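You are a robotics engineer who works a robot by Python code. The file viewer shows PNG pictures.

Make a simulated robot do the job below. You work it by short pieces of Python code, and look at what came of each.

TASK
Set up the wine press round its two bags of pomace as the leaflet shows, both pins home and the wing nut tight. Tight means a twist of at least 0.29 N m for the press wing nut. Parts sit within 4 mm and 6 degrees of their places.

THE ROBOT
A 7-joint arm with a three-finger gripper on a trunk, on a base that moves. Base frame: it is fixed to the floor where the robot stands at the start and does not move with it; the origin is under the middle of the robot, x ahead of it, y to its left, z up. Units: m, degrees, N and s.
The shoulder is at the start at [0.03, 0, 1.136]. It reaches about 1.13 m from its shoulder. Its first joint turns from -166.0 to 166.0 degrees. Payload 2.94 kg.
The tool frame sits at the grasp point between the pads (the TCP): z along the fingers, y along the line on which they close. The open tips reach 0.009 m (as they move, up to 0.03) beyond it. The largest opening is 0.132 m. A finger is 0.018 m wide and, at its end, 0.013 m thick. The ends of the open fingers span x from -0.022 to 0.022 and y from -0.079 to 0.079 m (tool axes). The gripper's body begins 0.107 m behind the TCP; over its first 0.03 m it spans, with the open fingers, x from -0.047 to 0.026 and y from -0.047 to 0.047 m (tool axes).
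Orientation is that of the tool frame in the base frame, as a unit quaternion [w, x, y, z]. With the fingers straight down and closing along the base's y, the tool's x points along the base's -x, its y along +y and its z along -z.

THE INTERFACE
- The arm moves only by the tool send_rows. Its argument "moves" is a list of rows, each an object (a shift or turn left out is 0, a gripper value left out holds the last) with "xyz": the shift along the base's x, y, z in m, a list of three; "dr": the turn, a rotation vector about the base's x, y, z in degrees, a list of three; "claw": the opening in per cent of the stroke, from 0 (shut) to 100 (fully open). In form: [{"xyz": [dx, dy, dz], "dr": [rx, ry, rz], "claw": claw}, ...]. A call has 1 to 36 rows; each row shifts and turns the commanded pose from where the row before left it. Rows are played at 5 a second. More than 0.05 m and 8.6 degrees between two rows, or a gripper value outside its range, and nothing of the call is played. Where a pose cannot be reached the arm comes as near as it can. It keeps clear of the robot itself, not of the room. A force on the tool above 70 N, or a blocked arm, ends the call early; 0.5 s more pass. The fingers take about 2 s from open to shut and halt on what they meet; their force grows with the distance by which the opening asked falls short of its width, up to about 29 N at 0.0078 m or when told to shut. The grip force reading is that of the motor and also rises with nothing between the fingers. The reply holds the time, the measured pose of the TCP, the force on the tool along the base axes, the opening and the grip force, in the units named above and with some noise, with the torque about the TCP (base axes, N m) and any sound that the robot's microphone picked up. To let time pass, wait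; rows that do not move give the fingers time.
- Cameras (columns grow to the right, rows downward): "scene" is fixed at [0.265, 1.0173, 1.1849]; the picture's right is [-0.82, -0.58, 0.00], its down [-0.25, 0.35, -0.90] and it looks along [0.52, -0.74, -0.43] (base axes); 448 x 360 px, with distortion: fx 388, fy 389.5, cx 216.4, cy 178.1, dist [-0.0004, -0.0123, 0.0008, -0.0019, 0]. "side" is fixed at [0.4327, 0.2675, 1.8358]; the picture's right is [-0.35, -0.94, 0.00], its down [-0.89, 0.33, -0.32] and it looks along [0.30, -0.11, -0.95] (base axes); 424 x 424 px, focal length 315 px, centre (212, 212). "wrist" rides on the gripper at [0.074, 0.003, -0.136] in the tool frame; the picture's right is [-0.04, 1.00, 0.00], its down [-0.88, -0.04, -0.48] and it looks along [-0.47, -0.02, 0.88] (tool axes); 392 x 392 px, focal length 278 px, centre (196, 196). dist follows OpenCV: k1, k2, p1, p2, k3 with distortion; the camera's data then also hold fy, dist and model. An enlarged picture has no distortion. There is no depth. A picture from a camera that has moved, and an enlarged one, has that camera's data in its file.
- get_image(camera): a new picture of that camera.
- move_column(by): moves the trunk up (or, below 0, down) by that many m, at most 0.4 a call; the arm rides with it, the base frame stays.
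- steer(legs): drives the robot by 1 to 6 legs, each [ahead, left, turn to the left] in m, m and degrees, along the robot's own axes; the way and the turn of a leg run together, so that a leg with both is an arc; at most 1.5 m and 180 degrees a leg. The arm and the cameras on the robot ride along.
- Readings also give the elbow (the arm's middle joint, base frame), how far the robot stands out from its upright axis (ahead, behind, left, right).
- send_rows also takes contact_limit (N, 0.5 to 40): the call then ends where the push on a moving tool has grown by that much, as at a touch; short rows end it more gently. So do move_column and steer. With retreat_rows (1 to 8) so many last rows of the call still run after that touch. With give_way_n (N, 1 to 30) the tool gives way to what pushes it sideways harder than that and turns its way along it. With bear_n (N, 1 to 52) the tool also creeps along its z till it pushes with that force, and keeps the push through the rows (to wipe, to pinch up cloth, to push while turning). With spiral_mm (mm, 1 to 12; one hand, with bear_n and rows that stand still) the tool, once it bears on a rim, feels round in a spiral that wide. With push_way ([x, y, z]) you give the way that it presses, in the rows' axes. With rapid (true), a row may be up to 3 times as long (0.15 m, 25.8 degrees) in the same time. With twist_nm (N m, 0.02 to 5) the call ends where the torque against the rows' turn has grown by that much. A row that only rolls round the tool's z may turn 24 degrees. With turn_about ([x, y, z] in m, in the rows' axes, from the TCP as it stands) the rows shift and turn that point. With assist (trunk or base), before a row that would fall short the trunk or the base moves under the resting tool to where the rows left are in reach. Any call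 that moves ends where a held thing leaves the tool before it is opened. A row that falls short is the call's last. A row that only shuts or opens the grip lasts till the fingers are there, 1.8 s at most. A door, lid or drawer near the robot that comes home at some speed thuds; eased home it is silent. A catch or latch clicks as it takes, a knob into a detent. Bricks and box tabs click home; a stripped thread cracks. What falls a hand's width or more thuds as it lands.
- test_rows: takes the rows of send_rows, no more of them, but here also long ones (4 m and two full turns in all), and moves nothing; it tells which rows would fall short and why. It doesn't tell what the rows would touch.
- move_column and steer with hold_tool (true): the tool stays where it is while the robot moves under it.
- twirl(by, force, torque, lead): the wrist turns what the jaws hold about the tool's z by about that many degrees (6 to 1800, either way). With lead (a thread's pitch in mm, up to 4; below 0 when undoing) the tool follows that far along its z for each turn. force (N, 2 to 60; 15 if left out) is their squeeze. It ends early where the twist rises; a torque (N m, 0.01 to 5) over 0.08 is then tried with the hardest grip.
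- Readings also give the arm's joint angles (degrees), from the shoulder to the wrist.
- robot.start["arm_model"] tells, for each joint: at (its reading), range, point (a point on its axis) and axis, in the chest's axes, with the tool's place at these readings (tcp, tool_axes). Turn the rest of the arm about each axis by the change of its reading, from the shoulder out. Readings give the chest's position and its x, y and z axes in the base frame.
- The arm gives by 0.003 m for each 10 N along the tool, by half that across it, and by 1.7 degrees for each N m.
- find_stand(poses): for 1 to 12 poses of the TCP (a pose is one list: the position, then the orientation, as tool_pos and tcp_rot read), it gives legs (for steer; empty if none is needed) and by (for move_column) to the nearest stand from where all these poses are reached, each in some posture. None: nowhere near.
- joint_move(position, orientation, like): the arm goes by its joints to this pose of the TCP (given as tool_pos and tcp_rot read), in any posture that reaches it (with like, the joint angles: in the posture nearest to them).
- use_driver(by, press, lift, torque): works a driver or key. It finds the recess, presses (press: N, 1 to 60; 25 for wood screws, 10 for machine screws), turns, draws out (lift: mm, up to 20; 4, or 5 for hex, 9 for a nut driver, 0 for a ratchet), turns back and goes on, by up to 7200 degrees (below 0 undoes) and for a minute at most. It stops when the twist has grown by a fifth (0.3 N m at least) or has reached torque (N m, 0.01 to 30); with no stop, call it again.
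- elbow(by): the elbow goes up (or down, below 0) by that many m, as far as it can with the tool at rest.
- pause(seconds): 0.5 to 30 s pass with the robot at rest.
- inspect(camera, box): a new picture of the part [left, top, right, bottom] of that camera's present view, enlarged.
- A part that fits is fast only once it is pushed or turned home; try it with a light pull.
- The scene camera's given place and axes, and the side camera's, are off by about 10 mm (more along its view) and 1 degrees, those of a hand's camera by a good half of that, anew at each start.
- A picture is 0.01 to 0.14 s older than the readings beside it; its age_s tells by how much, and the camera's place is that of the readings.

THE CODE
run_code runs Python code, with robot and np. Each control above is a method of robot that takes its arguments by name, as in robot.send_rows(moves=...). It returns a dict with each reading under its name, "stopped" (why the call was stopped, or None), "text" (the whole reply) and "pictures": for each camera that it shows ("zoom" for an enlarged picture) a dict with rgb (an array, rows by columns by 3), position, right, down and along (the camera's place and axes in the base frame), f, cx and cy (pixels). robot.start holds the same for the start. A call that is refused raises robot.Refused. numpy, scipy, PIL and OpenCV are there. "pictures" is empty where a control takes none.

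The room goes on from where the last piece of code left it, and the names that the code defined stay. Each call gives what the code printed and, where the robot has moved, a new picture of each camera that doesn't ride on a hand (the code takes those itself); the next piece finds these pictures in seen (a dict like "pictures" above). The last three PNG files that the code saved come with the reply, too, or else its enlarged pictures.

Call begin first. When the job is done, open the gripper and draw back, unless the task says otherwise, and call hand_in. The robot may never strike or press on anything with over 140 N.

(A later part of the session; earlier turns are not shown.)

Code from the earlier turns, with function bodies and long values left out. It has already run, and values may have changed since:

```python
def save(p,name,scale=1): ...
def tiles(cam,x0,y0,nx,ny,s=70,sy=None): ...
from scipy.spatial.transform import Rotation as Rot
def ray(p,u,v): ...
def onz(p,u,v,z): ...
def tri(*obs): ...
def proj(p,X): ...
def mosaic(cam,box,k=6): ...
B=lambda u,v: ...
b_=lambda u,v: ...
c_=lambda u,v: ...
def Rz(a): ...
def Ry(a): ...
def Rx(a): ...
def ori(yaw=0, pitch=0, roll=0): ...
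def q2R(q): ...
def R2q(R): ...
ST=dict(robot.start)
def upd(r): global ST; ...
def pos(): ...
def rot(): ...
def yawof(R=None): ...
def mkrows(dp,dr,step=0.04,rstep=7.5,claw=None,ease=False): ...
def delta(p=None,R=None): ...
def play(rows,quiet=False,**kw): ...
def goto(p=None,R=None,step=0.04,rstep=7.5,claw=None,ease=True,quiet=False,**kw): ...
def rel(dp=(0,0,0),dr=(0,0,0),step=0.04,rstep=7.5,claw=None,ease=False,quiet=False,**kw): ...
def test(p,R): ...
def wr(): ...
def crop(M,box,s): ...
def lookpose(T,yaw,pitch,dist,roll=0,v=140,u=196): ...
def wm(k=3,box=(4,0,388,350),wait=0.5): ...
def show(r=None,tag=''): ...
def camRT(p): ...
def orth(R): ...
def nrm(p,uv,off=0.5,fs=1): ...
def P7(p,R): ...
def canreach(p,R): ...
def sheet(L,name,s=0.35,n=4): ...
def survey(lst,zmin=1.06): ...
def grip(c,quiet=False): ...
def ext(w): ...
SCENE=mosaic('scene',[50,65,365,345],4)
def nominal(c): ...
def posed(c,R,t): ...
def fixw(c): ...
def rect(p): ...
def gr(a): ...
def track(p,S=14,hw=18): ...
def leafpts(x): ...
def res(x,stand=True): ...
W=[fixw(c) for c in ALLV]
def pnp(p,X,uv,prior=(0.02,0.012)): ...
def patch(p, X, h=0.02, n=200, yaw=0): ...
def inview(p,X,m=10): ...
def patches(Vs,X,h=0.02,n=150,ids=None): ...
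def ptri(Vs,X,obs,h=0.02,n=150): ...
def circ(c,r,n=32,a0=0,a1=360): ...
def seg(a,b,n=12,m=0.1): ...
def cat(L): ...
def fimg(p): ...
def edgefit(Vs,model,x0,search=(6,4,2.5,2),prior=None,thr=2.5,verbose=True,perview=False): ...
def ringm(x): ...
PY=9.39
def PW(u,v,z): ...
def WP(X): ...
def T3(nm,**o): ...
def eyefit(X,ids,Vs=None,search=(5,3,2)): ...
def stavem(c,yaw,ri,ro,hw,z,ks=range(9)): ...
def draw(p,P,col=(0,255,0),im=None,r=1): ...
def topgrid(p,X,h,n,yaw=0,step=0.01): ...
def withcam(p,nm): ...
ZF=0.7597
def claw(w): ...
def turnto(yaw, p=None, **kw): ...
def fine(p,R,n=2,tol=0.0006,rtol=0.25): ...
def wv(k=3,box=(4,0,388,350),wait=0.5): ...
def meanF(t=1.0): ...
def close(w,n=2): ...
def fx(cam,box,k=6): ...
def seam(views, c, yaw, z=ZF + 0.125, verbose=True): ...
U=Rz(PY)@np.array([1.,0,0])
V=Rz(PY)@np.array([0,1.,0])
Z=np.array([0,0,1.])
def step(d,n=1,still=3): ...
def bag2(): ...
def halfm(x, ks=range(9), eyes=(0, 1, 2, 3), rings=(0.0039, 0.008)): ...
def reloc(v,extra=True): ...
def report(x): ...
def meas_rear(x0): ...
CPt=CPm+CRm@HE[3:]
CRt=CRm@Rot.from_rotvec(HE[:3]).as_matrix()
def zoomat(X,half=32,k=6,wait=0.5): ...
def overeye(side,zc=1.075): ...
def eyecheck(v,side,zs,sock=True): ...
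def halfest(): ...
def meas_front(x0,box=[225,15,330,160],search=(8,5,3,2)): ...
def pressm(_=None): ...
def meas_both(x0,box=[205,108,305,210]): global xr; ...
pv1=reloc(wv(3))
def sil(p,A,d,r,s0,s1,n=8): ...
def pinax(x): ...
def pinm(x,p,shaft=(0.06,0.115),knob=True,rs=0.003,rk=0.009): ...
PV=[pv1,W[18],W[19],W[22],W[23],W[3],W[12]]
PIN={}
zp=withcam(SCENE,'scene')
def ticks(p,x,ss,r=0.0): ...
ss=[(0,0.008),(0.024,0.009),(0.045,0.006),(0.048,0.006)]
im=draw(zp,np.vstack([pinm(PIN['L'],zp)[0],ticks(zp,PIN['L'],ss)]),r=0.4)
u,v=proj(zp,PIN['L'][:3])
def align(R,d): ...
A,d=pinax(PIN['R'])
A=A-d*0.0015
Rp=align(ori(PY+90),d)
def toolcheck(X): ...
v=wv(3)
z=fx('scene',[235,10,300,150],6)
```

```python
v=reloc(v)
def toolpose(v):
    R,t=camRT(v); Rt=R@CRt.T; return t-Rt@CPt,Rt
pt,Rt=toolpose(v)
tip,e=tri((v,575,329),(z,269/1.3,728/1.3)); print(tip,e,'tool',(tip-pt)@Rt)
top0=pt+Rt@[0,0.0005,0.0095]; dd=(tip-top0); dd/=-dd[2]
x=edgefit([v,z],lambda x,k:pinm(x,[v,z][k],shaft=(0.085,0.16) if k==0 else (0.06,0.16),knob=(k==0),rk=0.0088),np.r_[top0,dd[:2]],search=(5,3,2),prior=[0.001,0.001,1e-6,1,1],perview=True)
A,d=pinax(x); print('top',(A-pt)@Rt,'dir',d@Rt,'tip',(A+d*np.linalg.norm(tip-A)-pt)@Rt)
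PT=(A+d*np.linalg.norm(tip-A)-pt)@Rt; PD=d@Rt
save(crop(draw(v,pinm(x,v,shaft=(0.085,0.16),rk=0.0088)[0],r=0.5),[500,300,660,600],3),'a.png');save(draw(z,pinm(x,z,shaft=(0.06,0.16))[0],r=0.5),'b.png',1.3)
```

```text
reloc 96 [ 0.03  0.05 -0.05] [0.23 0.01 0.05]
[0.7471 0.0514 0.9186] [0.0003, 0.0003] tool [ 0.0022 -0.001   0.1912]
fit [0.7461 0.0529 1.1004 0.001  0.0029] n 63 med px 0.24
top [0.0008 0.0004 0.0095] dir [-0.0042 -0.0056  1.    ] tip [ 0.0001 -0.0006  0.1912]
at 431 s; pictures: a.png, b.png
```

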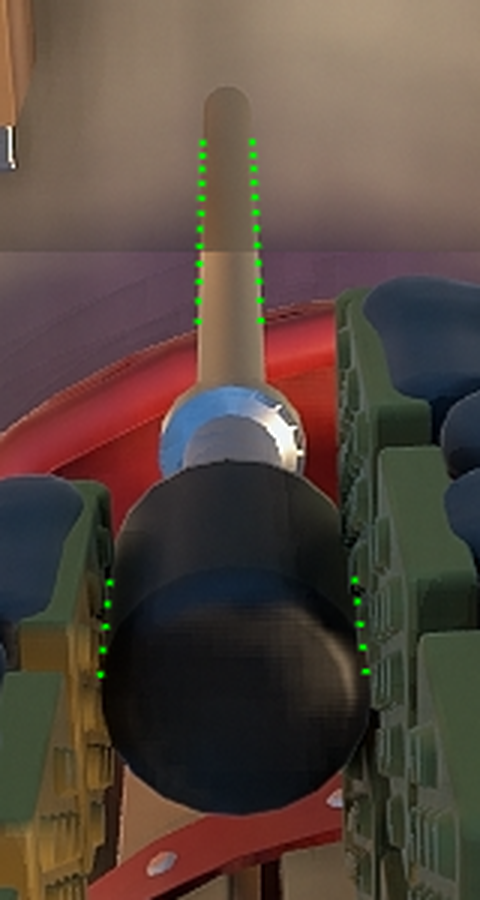

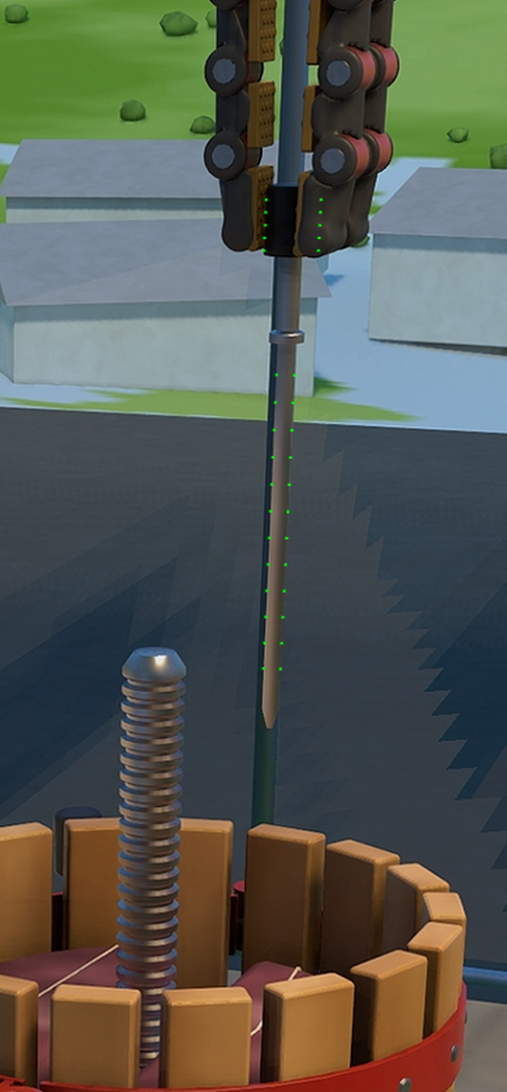

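```python
ER=PW(-0.0007,-0.1043,0)
Rv=ori(PY+90); Rv=Rv@Rot.from_rotvec(np.cross(PD,[0,0,1])).as_matrix(); print(Rv@PD)
goto(ER+[0,0,0.94]-Rv@PT,Rv,step=0.02)
goto(ER+[0,0,0.903]-Rv@PT,Rv,step=0.01,contact_limit=2)
def pinmeas(box,E,sh=(0.06,0.15)):
    v=reloc(wv(3)); z=fx('scene',box,6); pt,Rt=toolpose(v)
    top0=pt+Rt@(PT-PD*0.1817); dd=Rt@PD; dd/=-dd[2]
    x=edgefit([v,z],lambda x,k:pinm(x,[v,z][k],shaft=(0.085,0.16) if k==0 else sh,knob=(k==0),rk=0.0088),np.r_[top0,dd[:2]],search=(4,3,2),prior=[0.0006,0.0006,1e-6,0.004,0.004],perview=True,verbose=False)
    A,d=pinax(x); tip=A+d*0.1817
    print('top off',((A-E)@Rz(PY)*1000)[:2].round(1),'tip off',((tip-E)@Rz(PY)*1000).round(1),' by wrist only',((pt+Rt@PT-E)@Rz(PY)*1000).round(1),((top0-E)@Rz(PY)*1000)[:2].round(1))
    save(crop(draw(v,np.vstack([pinm(x,v,shaft=(0.085,0.16),rk=0.0088)[0],circ(E+[0,0,ZF+0.1337],0.008)[0]]),r=0.4),[480,230,680,480],4),'a.png');save(draw(z,pinm(x,z,shaft=sh)[0],r=0.5),'b.png',1.3)
    return A,d,tip
A,d,tip=pinmeas([235,10,300,150],ER)
```

```text
[ 0.  0. -1.]
 t 433.0 pos [0.698, 0.1543, 1.1304] yaw 99.4 z [-0.003 -0.003 -1.   ] F [0.0, -0.2, 1.0] M [0.03, -0.02, -0.01] w 0.0168 g 28.0 J [16, 1, 26, 90, 1, 64, -116]  
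 t 435.1 pos [0.701, 0.155, 1.0958] yaw 99.4 z [-0.008 -0.009 -1.   ] F [-0.8, 0.6, 0.0] M [0.01, 0.0, -0.02] w 0.0168 g 28.6 J [16, 2, 28, 92, 0, 60, -116]  
reloc 65 [-0.03 -0.02  0.05] [ 0.2   0.17 -0.31]
top off [ 1.8 -0.8] tip off [  0.7  -1.1 903.2]  by wrist only [  0.8  -1.1 903.2] [ 1.7 -0.7]
at 436 s; pictures: scene, side, a.png, b.png
```

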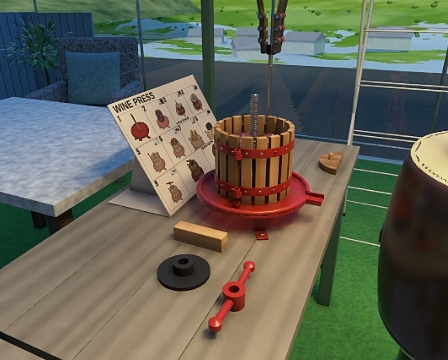

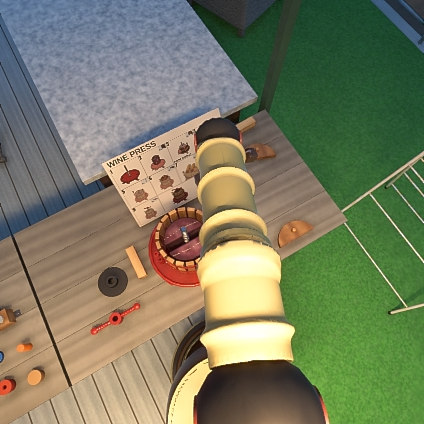

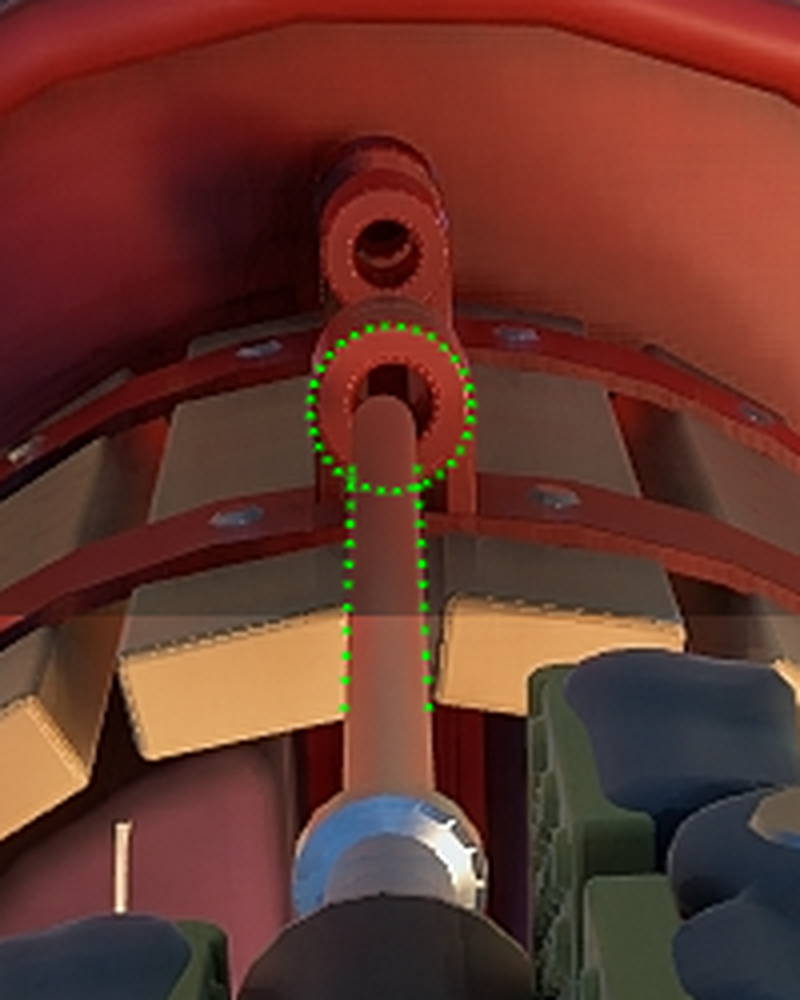

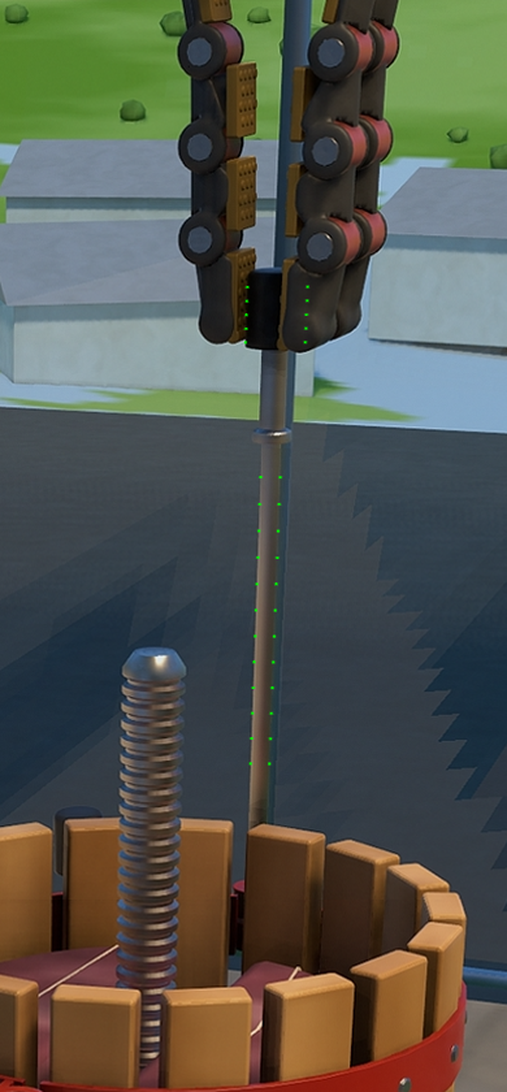

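```python
step(-0.0012*U+0.0010*V-0.003*Z,3)
A,d,tip=pinmeas([235,10,300,150],ER)
o=(tip-ER)@Rz(PY)
if np.hypot(o[0],o[1])<0.0015:
    for i in range(8):
        F=step(-0.004*Z,2)
        if np.linalg.norm(F)>2.5: break
    A,d,tip=pinmeas([235,10,300,150],ER,sh=(0.06,0.12))
```

```text
[-0.0012 -0.1036  1.0909] F(u,v,z) [-0.03  0.12 -0.54] M [ 0.03 -0.01 -0.01]
reloc 64 [-0.03 -0.03  0.02] [ 0.37 -0.11  0.61]
top off [-0.1  0.8] tip off [ -1.2   0.5 899.9]  by wrist only [ -1.1  -0.  899.9] [-0.3  0.3]
[-0.0002 -0.102   1.0872] F(u,v,z) [ 0.34 -0.09 -0.66] M [0.01 0.02 0.  ]
[-0.0003 -0.1038  1.0837] F(u,v,z) [-0.26 -0.07 -0.54] M [-0.    0.03 -0.02]
[-0.0001 -0.1041  1.0792] F(u,v,z) [ 0.02 -0.01 -0.72] M [ 0.05  0.01 -0.02]
[-0.0009 -0.1046  1.0745] F(u,v,z) [ 0.13 -0.25 -0.41] M [ 0.    0.   -0.01]
[-0.0007 -0.1041  1.0718] F(u,v,z) [ 0.15  0.07 -0.46] M [ 0.03 -0.01  0.  ]
[-0.0002 -0.1035  1.0679] F(u,v,z) [-0.06  0.28 -0.35] M [ 0.04 -0.01 -0.01]
[ 0.0002 -0.1037  1.0629] F(u,v,z) [ 0.23  0.56 -0.6 ] M [ 0.07 -0.04  0.01]
[ 0.0001 -0.103   1.0598] F(u,v,z) [ 0.12  0.13 -0.68] M [ 0.01 -0.03 -0.01]
reloc 59 [ 0.03 -0.02 -0.06] [ 0.01  0.22 -0.11]
top off [0.1 0.2] tip off [ -0.9   0.1 868.6]  by wrist only [ -0.8   0.1 868.6] [-0.   0.3]
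at 447 s; pictures: scene, side, a.png, b.png
```

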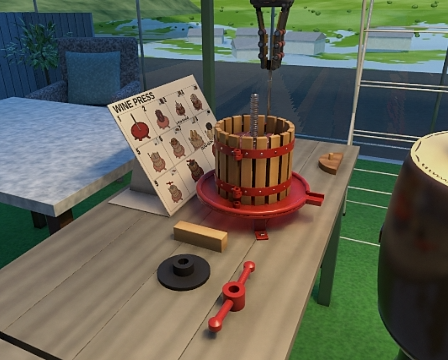

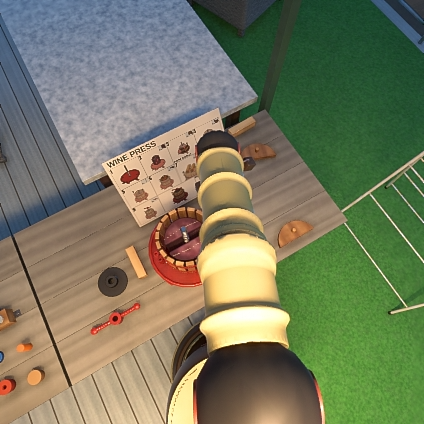

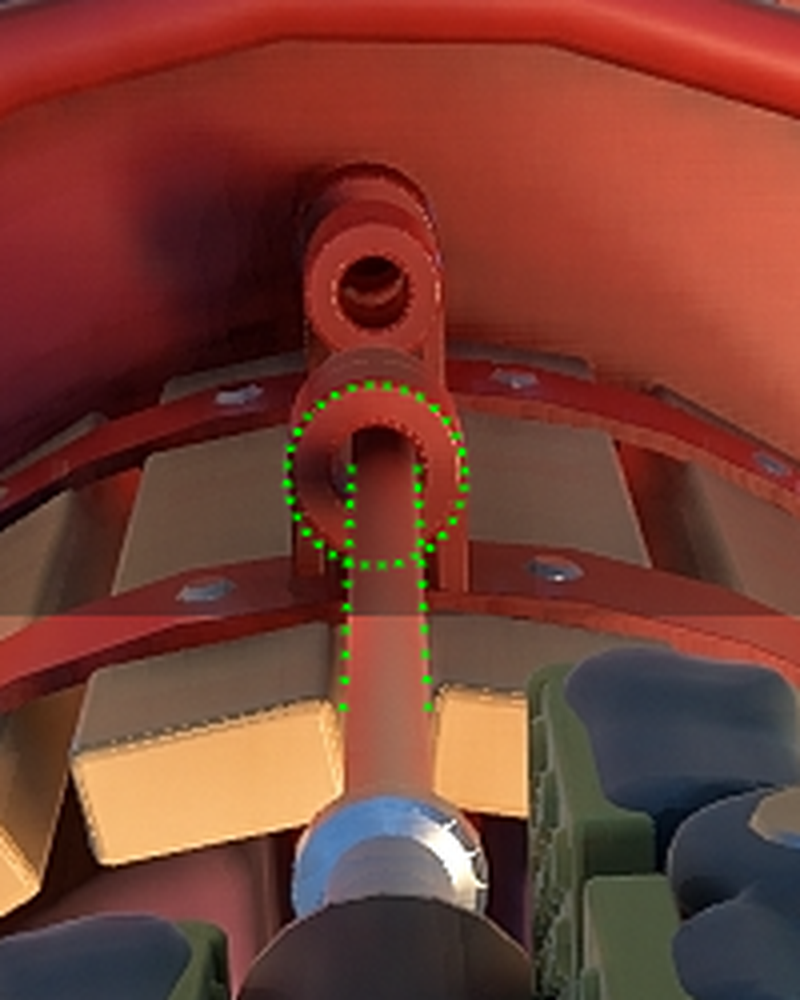

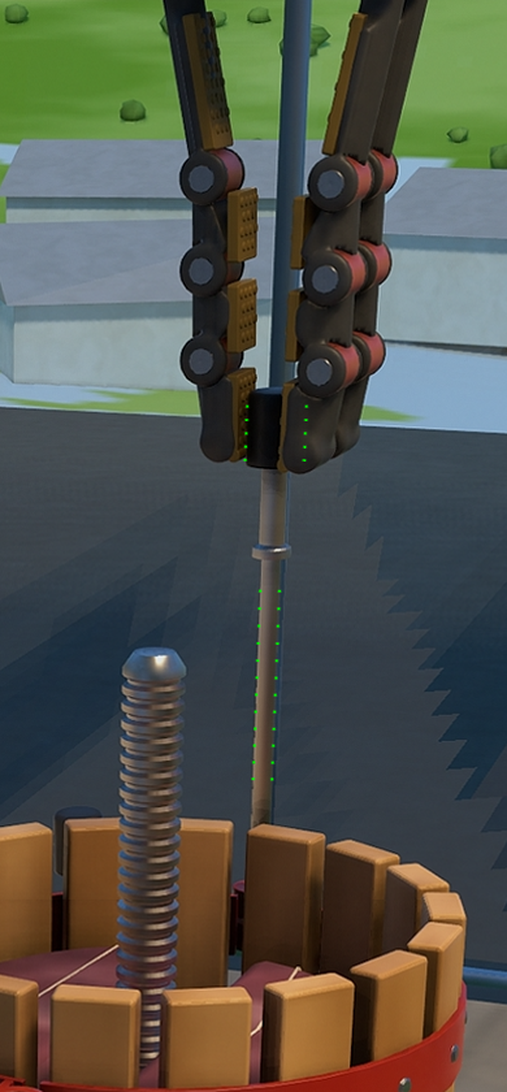

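```python
step(0.0005*U-0.004*Z,2)
for i in range(4):
    F=step(-0.0135*Z,5)
    if np.linalg.norm(F)>3: break
else:
    for i in range(14):
        F=step(-0.0035*Z,2)
        if np.linalg.norm(F)>3 or pos()[2]<0.9565: break
v=wv(3); save(crop(v['rgb'],[400,200,760,620],2.5),'a.png'); save(fx('scene',[235,85,300,150],6),'b.png',2)
```

```text
[ 0.0002 -0.1029  1.0559] F(u,v,z) [ 0.24  0.17 -0.37] M [ 0.01 -0.01  0.01]
[-0.0006 -0.1033  1.0413] F(u,v,z) [ 0.41 -0.05 -0.14] M [ 0.01  0.04 -0.04]
[ 0.0007 -0.1037  1.0297] F(u,v,z) [ 0.02  0.28 -0.47] M [0.02 0.03 0.03]
[ 0.0006 -0.1033  1.0145] F(u,v,z) [ 0.3   0.08 -0.21] M [ 0.02 -0.03 -0.03]
[ 0.0016 -0.1037  1.0018] F(u,v,z) [ 0.06 -0.05 -0.44] M [ 0.05 -0.01  0.  ]
[ 0.0007 -0.1023  0.9975] F(u,v,z) [-0.04  0.31 -0.34] M [-0.01  0.02  0.01]
[ 0.     -0.1028  0.9944] F(u,v,z) [ 0.13  0.35 -0.65] M [ 0.02 -0.02  0.03]
[ 0.0003 -0.1024  0.9915] F(u,v,z) [-0.31  0.04 -0.57] M [-0.04  0.01  0.05]
[ 0.0003 -0.1031  0.9863] F(u,v,z) [-0.04 -0.13 -0.33] M [-0.   -0.01  0.01]
[-0.0006 -0.1032  0.9834] F(u,v,z) [-0.19 -0.23 -0.4 ] M [-0.01  0.01  0.02]
[-0.0003 -0.1031  0.9798] F(u,v,z) [ 0.18 -0.17 -0.42] M [ 0.    0.02 -0.02]
[ 0.     -0.1022  0.9752] F(u,v,z) [ 0.22 -0.03 -0.49] M [ 0.    0.01 -0.02]
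[ 0.0007 -0.1038  0.9729] F(u,v,z) [ 0.13 -0.04 -0.4 ] M [-0.04 -0.    0.01]
[-0.0005 -0.1033  0.9695] F(u,v,z) [ 0.02 -0.   -0.27] M [ 0.01 -0.   -0.02]
[ 0.0012 -0.1043  0.965 ] F(u,v,z) [ 0.25 -0.03 -0.66] M [0.01 0.02 0.02]
[ 0.0007 -0.1024  0.9627] F(u,v,z) [-0.05  0.33 -0.17] M [0.01 0.01 0.01]
[ 0.0006 -0.1042  0.9587] F(u,v,z) [ 0.11 -0.21 -0.38] M [-0.   -0.01 -0.02]
[ 0.0012 -0.1042  0.9549] F(u,v,z) [-0.04  0.18 -0.51] M [-0.   -0.01 -0.01]
at 470 s; pictures: scene, side, a.png, b.png
```

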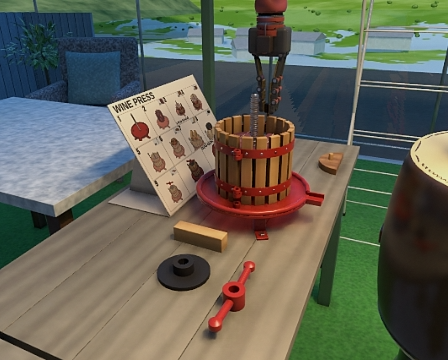

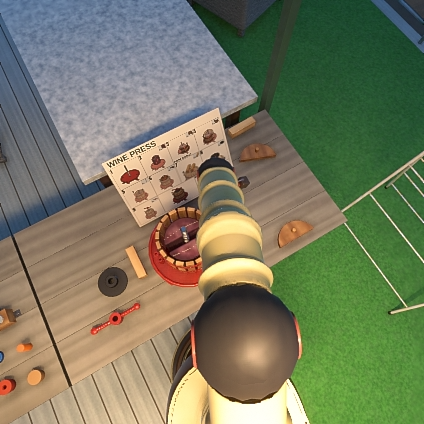

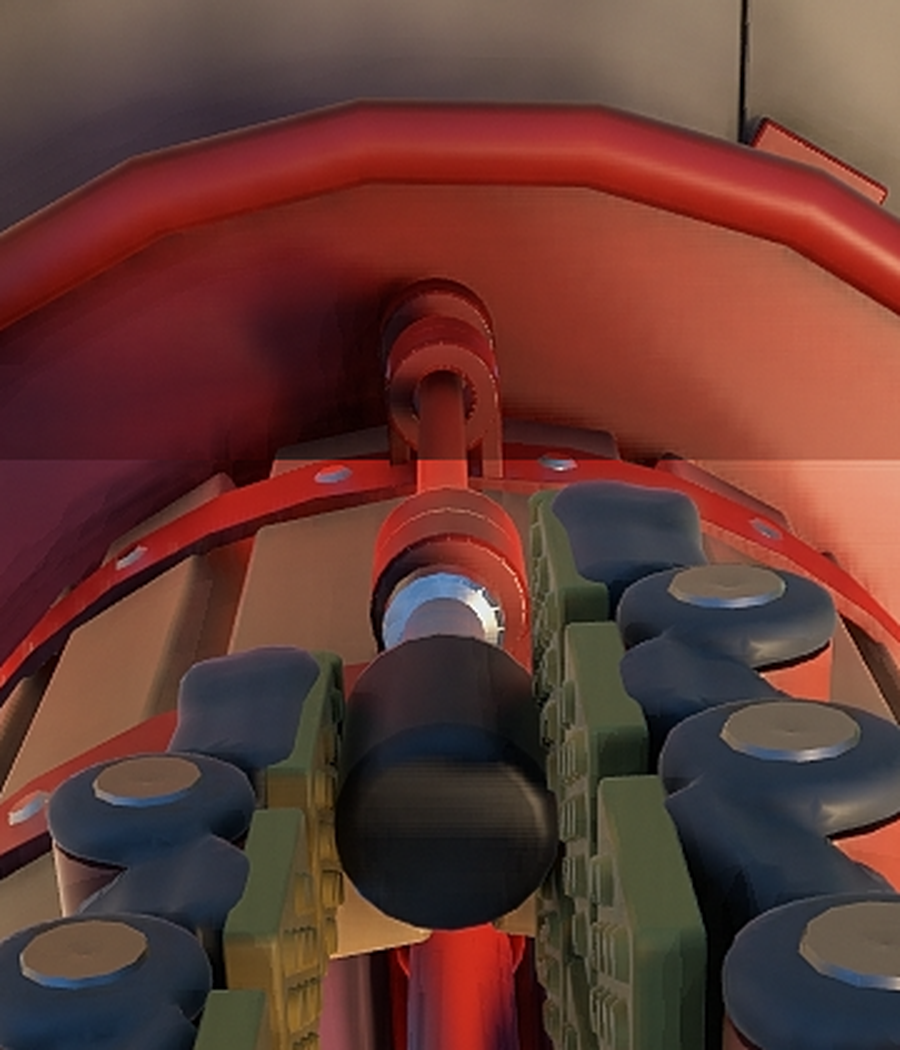

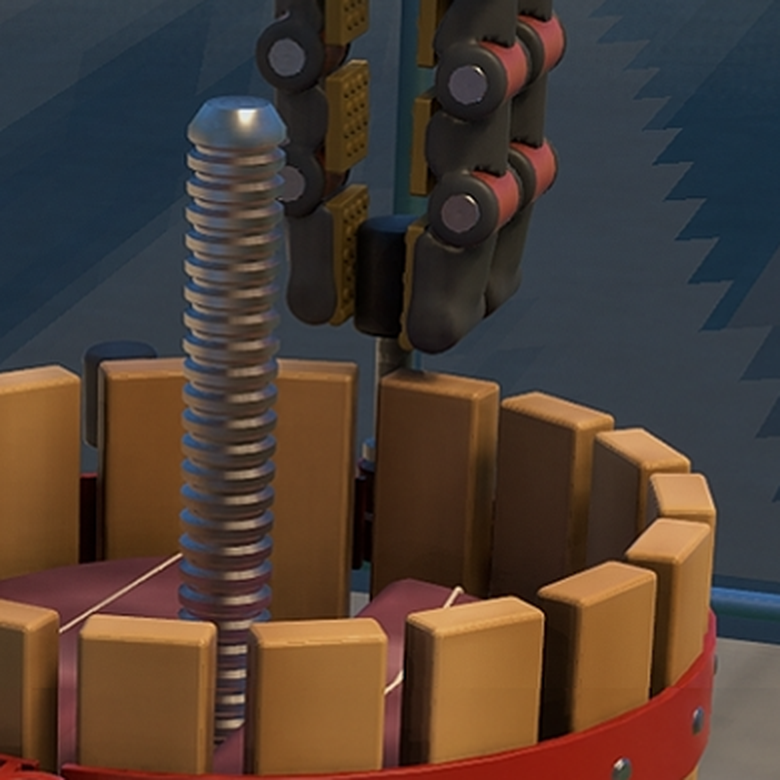

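```python
for i in range(8):
    F=step(-0.001*Z)
    if F[2]>3: break
print(ST['text'][-200:])
close(0.030)
rel([0,0,0.04],step=0.01)
v=wv(3); save(crop(v['rgb'],[400,150,760,620],2.5),'a.png'); save(fx('scene',[235,85,300,150],6),'b.png',2)
```

```text
[ 0.0007 -0.1023  0.9551] F(u,v,z) [-0.13 -0.05 -0.34] M [ 0.02 -0.   -0.03]
[-0.0005 -0.1027  0.9518] F(u,v,z) [0.05 0.06 0.23] M [-0.01  0.01  0.04]
[-0.0003 -0.1027  0.9518] F(u,v,z) [-1.06  0.06  3.72] M [0.02 0.05 0.02]
 heading: [0.1715, 0.2837, 0.1]
stands out: [0.593, 0.295, 0.313, 0.269]
chest position: [0.1633, 0.3006, 1.1404]
chest axes: [[1.0, 0.0001, 0.0061], [0.0, 0.9999, -0.0169], [-0.0061, 0.0169, 0.9998]]
 t 473.9 pos [0.6984, 0.1552, 0.9519] yaw 99.4 z [-0.008 -0.006 -1.   ] F [0.3, -0.3, -0.5] M [-0.03, -0.01, -0.04] w 0.0296 g 0.0 J [16, 9, 36, 94, 0, 43, -116]  ['mean force: [0.09, 0.38, 0.47]']
 t 475.2 pos [0.6987, 0.1544, 0.9915] yaw 99.4 z [-0.005 -0.009 -1.   ] F [0.1, -0.9, 0.2] M [0.02, 0.0, 0.01] w 0.0296 g 0.1 J [16, 6, 33, 94, 0, 48, -116]
at 476 s; pictures: scene, side, a.png, b.png
```

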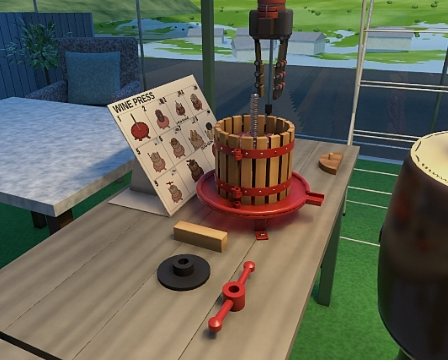

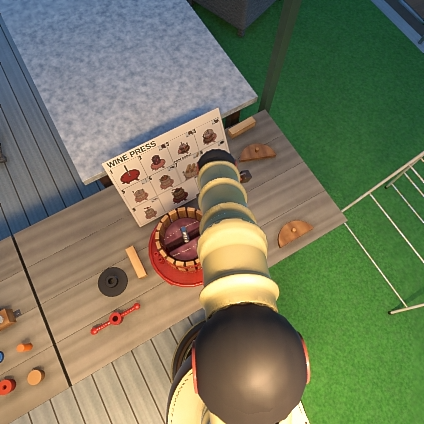

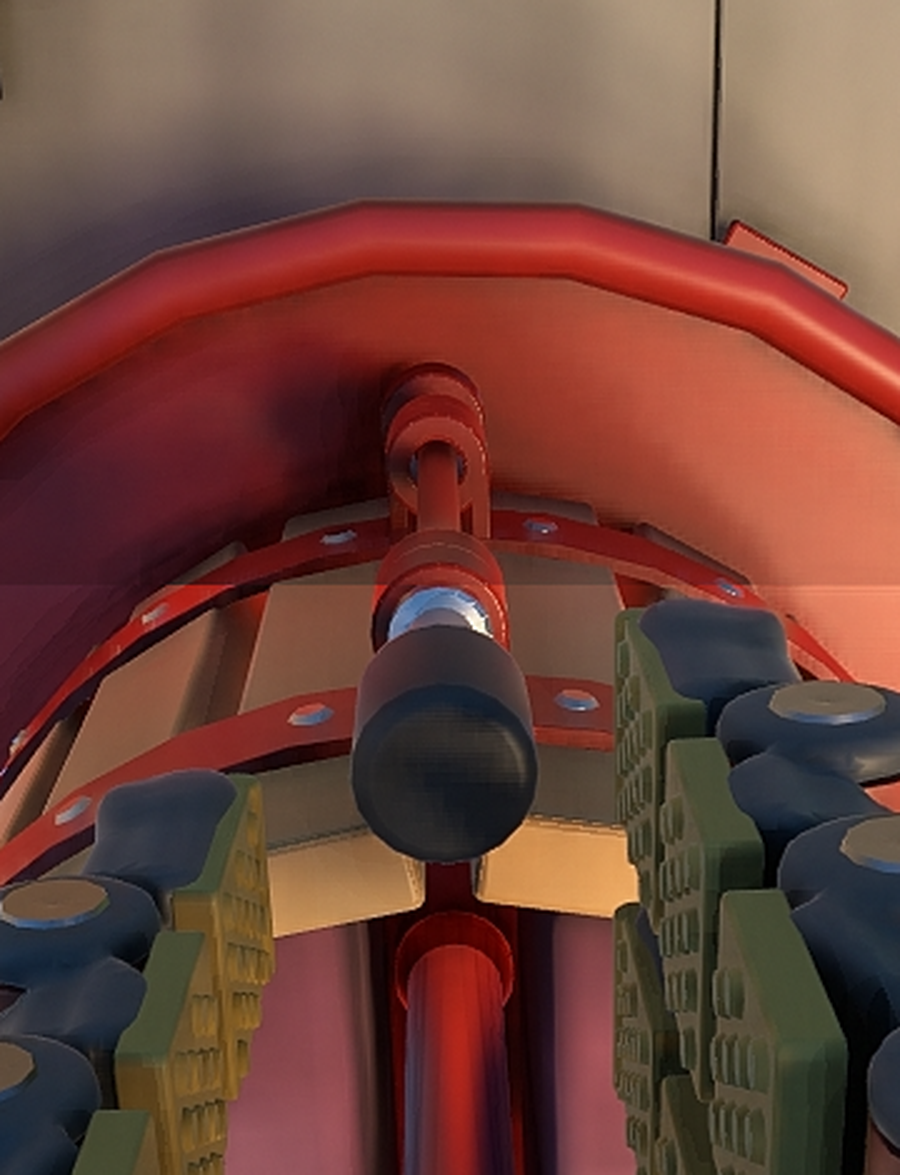

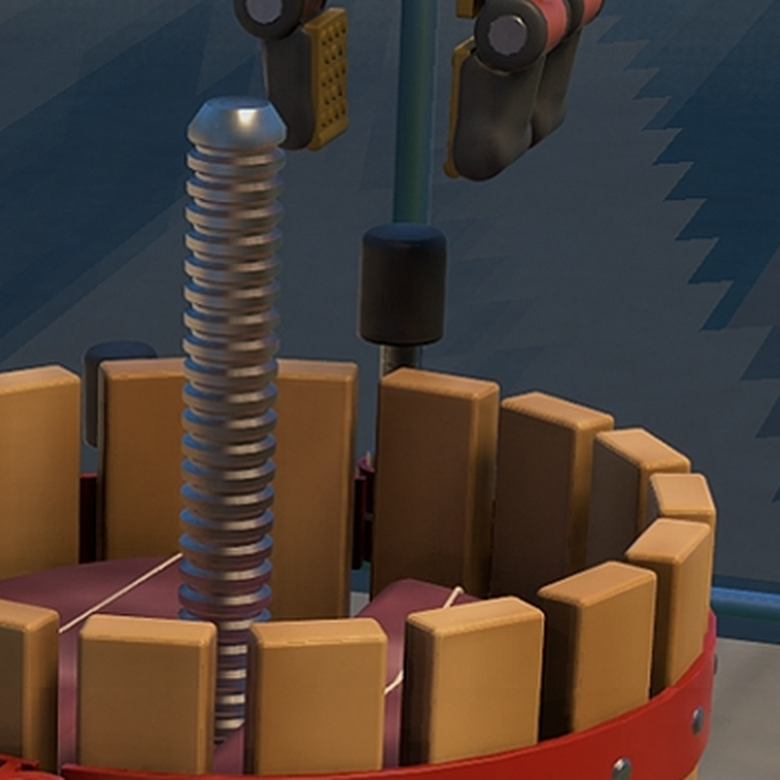

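```python
rel([0,0,0.03],step=0.015,quiet=True)
A,d=pinax(PIN['L']); A=A-d*0.0015
goto(A-d*0.13,ori(PY+90),claw=claw(0.036),quiet=True)
turnto(PY-90)
Rp=align(ori(PY-90),d)
goto(A-d*0.045,Rp,step=0.02)
v,pt,Rt=toolcheck(A); save(crop(draw(v,np.vstack([pinm(PIN['L'],v)[0],circ(A,0.008)[0]]),r=1),[300,200,850,750],1.5),'a.png')
o=(A-pt)@Rt
assert np.hypot(o[0],o[1])<0.003
rel(Rt@(o-[0,0.0003,0.0095]),step=0.01,ease=True)
close(0.022); close(0.0); print(meanF(0.5),ST['moment'])
r=rel(-d*0.02,step=0.005); r=rel(-d*0.06,step=0.01)
goto(PW(0.10,-0.19,1.15),ori(PY-90),step=0.025)
goto(PW(0.10,0.13,1.15),ori(PY-90),step=0.03)
goto(PW(0.03,0.15,1.11),ori(PY-90),step=0.02)
v=reloc(wv(3)); z=fx('scene',[180,10,260,170],6)
save(v,'b.png'); save(z,'c.png',1)
```

```text
t 484.7 pos [0.8085, 0.0871, 1.0163] yaw -80.7 z [ 0.004 -0.001 -1.   ] F [0.1, -0.4, 0.7] M [-0.03, -0.01, 0.04] w 0.0357 g 0.0 J [19, 22, 26, 75, 1, 58, 61]  
 t 486.8 pos [0.8067, 0.0848, 0.9318] yaw -80.7 z [-0.016 -0.028 -0.999] F [-0.1, -0.5, -0.6] M [0.0, -0.01, 0.03] w 0.0357 g 0.1 J [19, 27, 29, 75, -2, 50, 63]  
in tool frame mm [-0.3  0.1 44.5]
 t 488.9 pos [0.8058, 0.0833, 0.8956] yaw -80.8 z [-0.016 -0.031 -0.999] F [0.5, 0.0, -0.4] M [-0.03, -0.03, -0.03] w 0.0357 g 0.1 J [19, 29, 30, 74, -2, 47, 63]  
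 t 490.5 pos [0.8054, 0.0829, 0.8958] yaw -80.6 z [-0.016 -0.031 -0.999] F [0.1, -0.6, 0.1] M [0.03, -0.01, -0.03] w 0.0215 g 0.1 J [19, 29, 30, 74, -2, 47, 63]  ['mean force: [0.09, -0.01, 0.04]']
 t 491.9 pos [0.8054, 0.0837, 0.8955] yaw -80.6 z [-0.014 -0.032 -0.999] F [-0.7, 0.7, -0.4] M [-0.01, -0.02, 0.0] w 0.0171 g 28.7 J [19, 29, 30, 74, -2, 47, 63]  ['mean force: [-0.12, -0.19, -0.1]']
[-0.15  0.23  0.04] [0.0, 0.02, -0.03]
 t 493.7 pos [0.8056, 0.0833, 0.9173] yaw -80.8 z [-0.014 -0.032 -0.999] F [0.0, -0.5, 0.3] M [0.0, 0.09, 0.0] w 0.0171 g 29.5 J [19, 28, 30, 75, -2, 49, 63]  
 t 495.3 pos [0.8076, 0.0853, 0.9764] yaw -80.6 z [-0.016 -0.025 -1.   ] F [-0.1, -0.4, 0.7] M [-0.01, 0.01, 0.04] w 0.0171 g 29.0 J [19, 25, 27, 75, -1, 55, 63]  
 t 497.7 pos [0.812, 0.0861, 1.1502] yaw -80.7 z [-0.004 -0.005 -1.   ] F [0.0, -0.9, -0.7] M [0.01, -0.03, -0.02] w 0.0171 g 29.0 J [19, 20, 18, 69, 0, 73, 61]  
 t 501.1 pos [0.7602, 0.4016, 1.1488] yaw -80.6 z [ 0.001  0.002 -1.   ] F [-0.2, -1.1, -0.7] M [0.02, 0.0, 0.03] w 0.0171 g 28.9 J [-10, 8, 22, 82, 1, 68, 90]  
 t 503.5 pos [0.6845, 0.4093, 1.1108] yaw -80.6 z [ 0.  0. -1.] F [0.2, 0.1, 0.0] M [0.0, -0.03, -0.03] w 0.0171 g 29.0 J [-12, -2, 27, 95, 1, 60, 92]  
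reloc 67 [-0.02 -0.02 -0.  ] [ 0.66 -0.28  0.11]
at 504 s; pictures: scene, side, a.png, b.png, c.png
```

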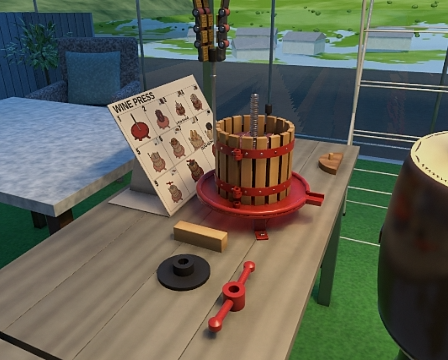

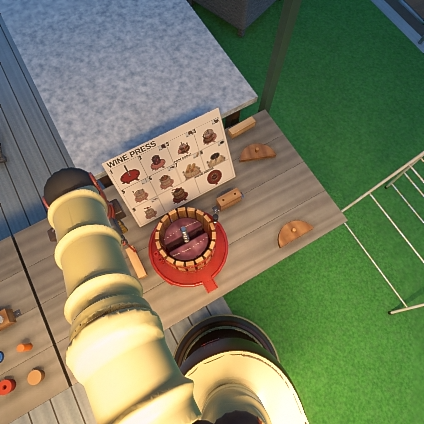

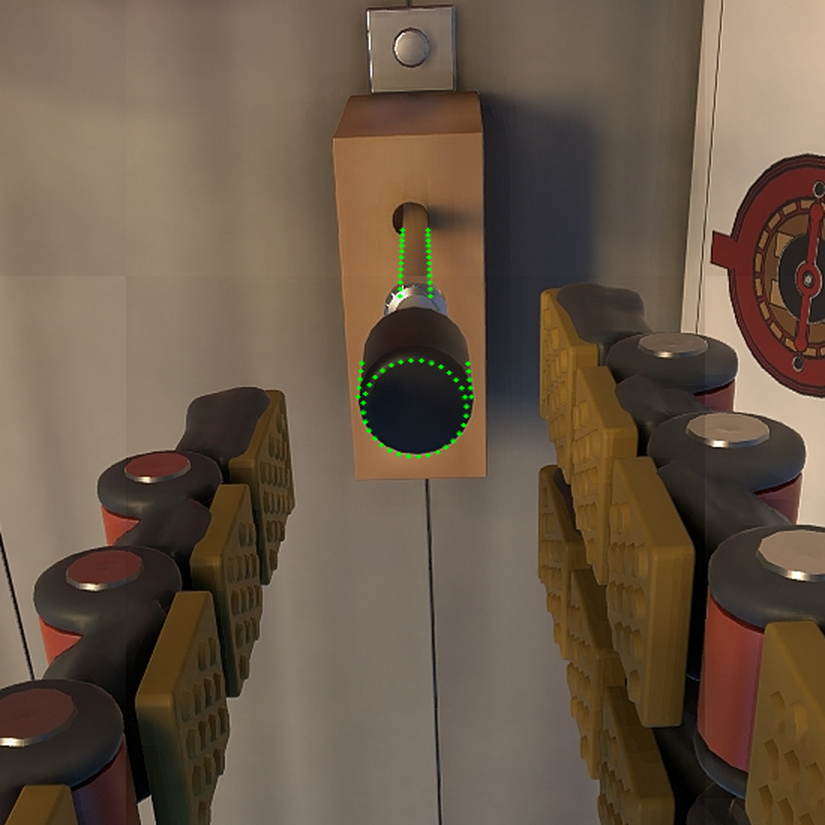

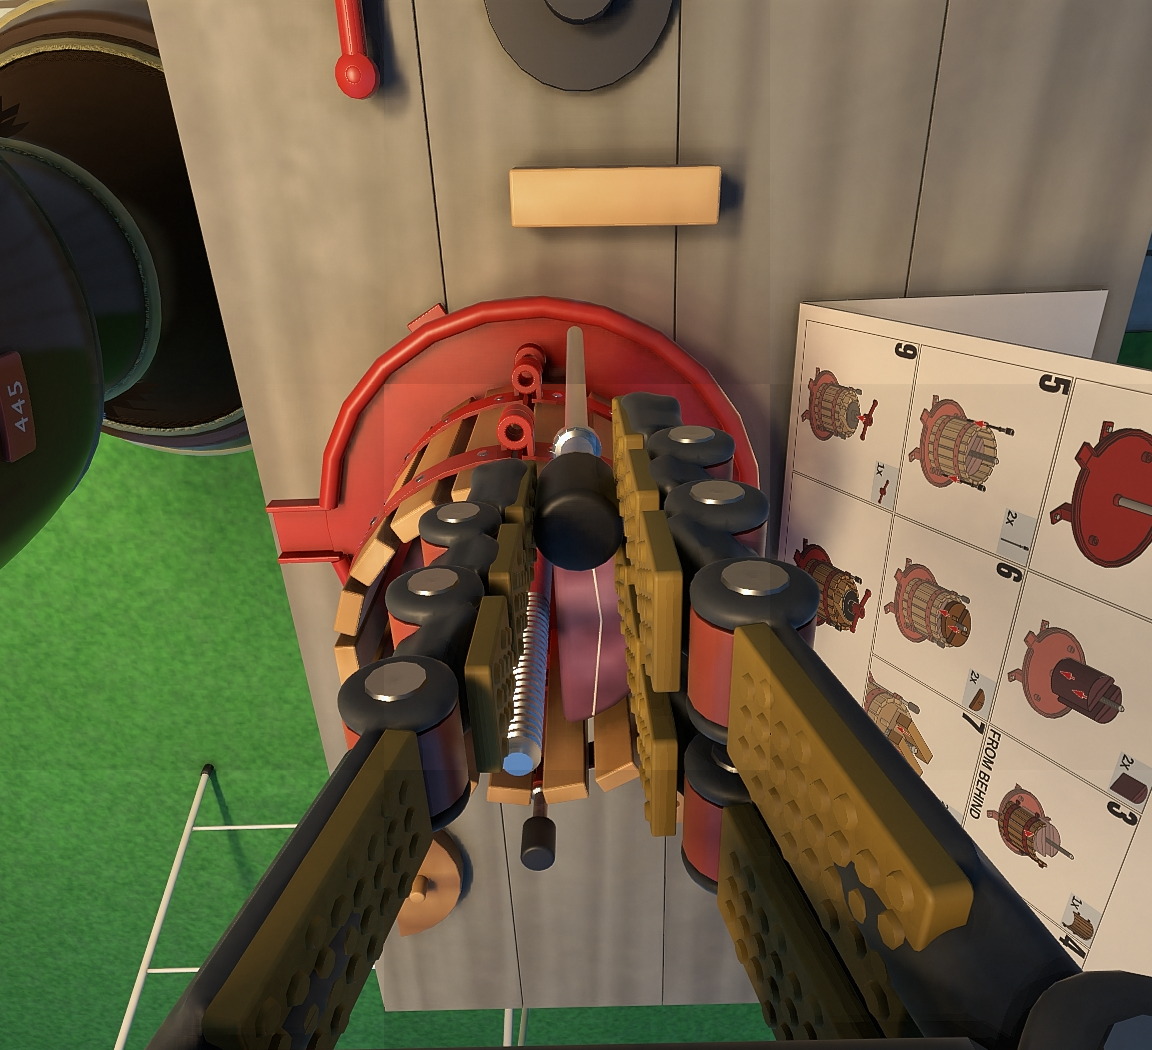

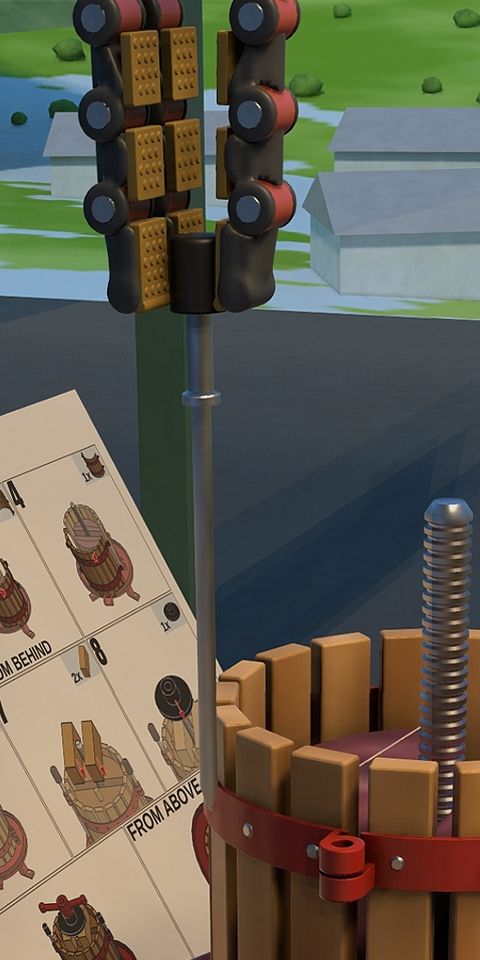

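```python
EL=PW(-0.0005,0.1037,0); PT=np.array([0.0006,-0.0006,0.1912]); PD=np.array([-0.001,-0.0056,1]); PD/=np.linalg.norm(PD)
Rv=ori(PY-90); Rv=Rv@Rot.from_rotvec(np.cross(PD,[0,0,1])).as_matrix()
goto(EL+[0,0,0.935]-Rv@PT,Rv,step=0.012)
goto(EL+[0,0,0.903]-Rv@PT,Rv,step=0.01,contact_limit=2)
A,d,tip=pinmeas([200,20,275,170],EL,sh=(0.06,0.165))
```

```text
t 505.9 pos [0.6659, 0.3569, 1.1262] yaw -80.7 z [ 0.009 -0.005 -1.   ] F [0.0, 0.2, -0.1] M [0.02, -0.03, 0.01] w 0.0171 g 28.9 J [-6, -6, 27, 98, 1, 61, 87]  
 t 507.9 pos [0.6646, 0.3602, 1.0946] yaw -80.8 z [ 0.004 -0.001 -1.   ] F [0.1, 0.6, -0.9] M [0.03, 0.04, 0.01] w 0.0171 g 29.0 J [-6, -6, 29, 100, 1, 57, 86]  
reloc 77 [-0.02 -0.01  0.01] [-0.14  0.05  0.33]
top off [0.2 1.4] tip off [  0.4   1.4 903.6]  by wrist only [  0.5   0.9 903.6] [0.5 1. ]
at 508 s; pictures: scene, side, a.png, b.png
```

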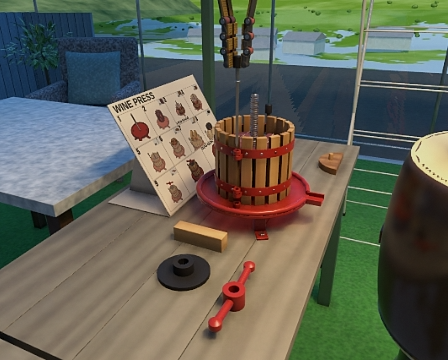

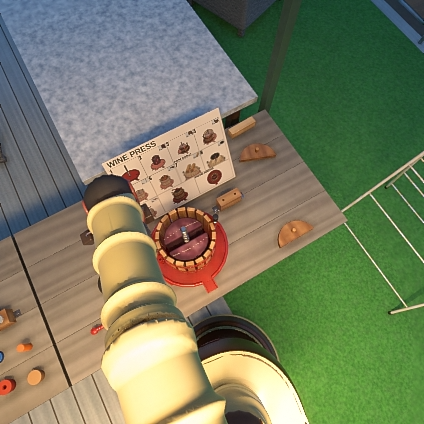

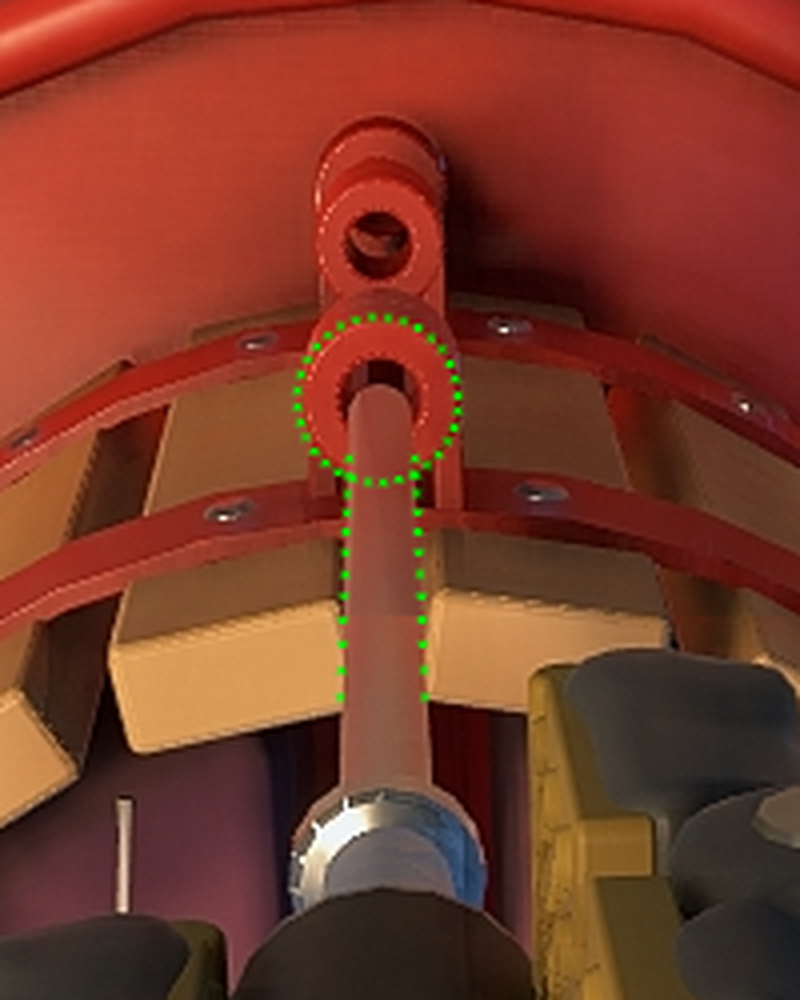

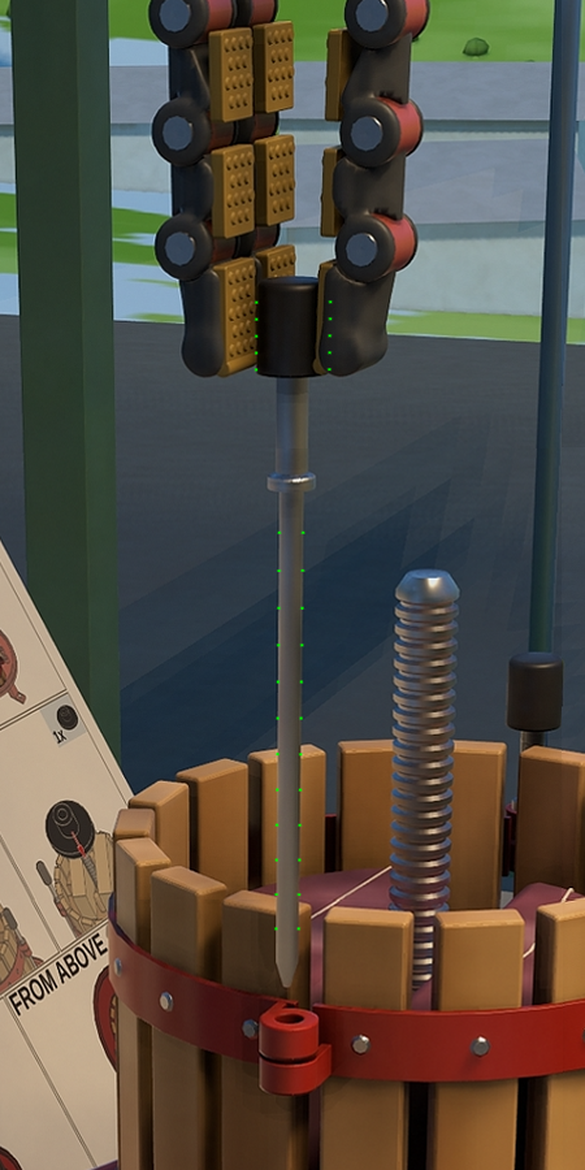

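```python
step(-0.0003*U-0.0011*V-0.003*Z,3)
ok=True
for dz,n,cnt in ((0.004,2,8),(0.0145,5,4),(0.0035,2,15)):
    for i in range(cnt):
        F=step(-dz*Z,n)
        if np.linalg.norm(F)>3: ok=False
        if not ok or pos()[2]<0.9575: break
    if not ok: break
v=wv(3); save(crop(v['rgb'],[400,200,760,620],2.5),'a.png'); save(fx('scene',[205,100,275,215],6),'b.png',1.7)
```

```text
[-0.0015  0.1025  1.0914] F(u,v,z) [ 0.12 -0.15 -0.52] M [-0.01  0.03  0.  ]
[-0.0018  0.1031  1.0865] F(u,v,z) [ 0.23 -0.31 -0.56] M [ 0.02  0.01 -0.06]
[-0.0012  0.1014  1.0833] F(u,v,z) [ 0.14 -0.16 -0.5 ] M [0.02 0.05 0.02]
[-0.001   0.1025  1.0806] F(u,v,z) [ 0.05  0.05 -0.74] M [-0.04  0.01  0.01]
[-0.0017  0.1025  1.0751] F(u,v,z) [-0.01 -0.19 -0.55] M [-0.03 -0.   -0.01]
[0.0002 0.1023 1.0722] F(u,v,z) [ 0.53 -0.03 -0.08] M [-0.03 -0.   -0.01]
[-0.0008  0.1036  1.067 ] F(u,v,z) [ 0.2  -0.22  0.03] M [-0.02 -0.05 -0.02]
[-0.0005  0.1029  1.0636] F(u,v,z) [ 0.13 -0.09 -0.78] M [-0.01 -0.02 -0.01]
[-0.0019  0.1023  1.0604] F(u,v,z) [-0.1  -0.19 -0.43] M [ 0.    0.   -0.02]
[-0.0003  0.1023  1.0449] F(u,v,z) [ 0.1  -0.25 -0.72] M [ 0.01 -0.01  0.03]
[-0.0009  0.103   1.0305] F(u,v,z) [-0.14  0.04 -0.03] M [0.   0.   0.01]
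[-0.0001  0.1015  1.016 ] F(u,v,z) [-0.49 -0.19 -0.4 ] M [0.03 0.02 0.01]
[-0.0001  0.1027  1.003 ] F(u,v,z) [-0.25 -0.15 -0.32] M [ 0.02 -0.01  0.  ]
[-0.0006  0.1024  0.9971] F(u,v,z) [ 0.23  0.16 -0.4 ] M [ 0.02  0.05 -0.02]
[0.0005 0.1023 0.995 ] F(u,v,z) [-0.    0.06 -0.64] M [-0.03  0.01  0.01]
[-0.001   0.1035  0.9905] F(u,v,z) [ 0.23  0.02 -0.62] M [ 0.03 -0.01 -0.01]
[-0.0002  0.1027  0.9865] F(u,v,z) [-0.02 -0.14 -0.38] M [0.02 0.03 0.04]
[-0.0005  0.1012  0.9825] F(u,v,z) [-0.06  0.05 -0.17] M [ 0.02  0.05 -0.02]
[-0.0009  0.103   0.98  ] F(u,v,z) [ 0.25 -0.24 -0.33] M [-0.02 -0.02  0.01]
[0.0003 0.1023 0.9751] F(u,v,z) [ 0.05  0.19 -0.82] M [ 0.01  0.01 -0.01]
[0.0002 0.1015 0.9719] F(u,v,z) [ 0.1   0.13 -0.4 ] M [-0.01  0.01  0.  ]
[-0.0006  0.1025  0.9692] F(u,v,z) [-0.03  0.11 -0.35] M [ 0.03 -0.05 -0.02]
[-0.0011  0.1024  0.9659] F(u,v,z) [ 0.09  0.33 -0.22] M [-0.02  0.03 -0.02]
[-0.0008  0.1021  0.9618] F(u,v,z) [ 0.27 -0.03 -0.29] M [-0.03 -0.01 -0.01]
[-0.0011  0.1031  0.958 ] F(u,v,z) [ 0.06  0.06 -0.12] M [-0.02  0.   -0.01]
[-0.0014  0.1028  0.955 ] F(u,v,z) [-0.22 -0.35 -0.63] M [-0.   -0.01 -0.03]
at 540 s; pictures: scene, side, a.png, b.png
```

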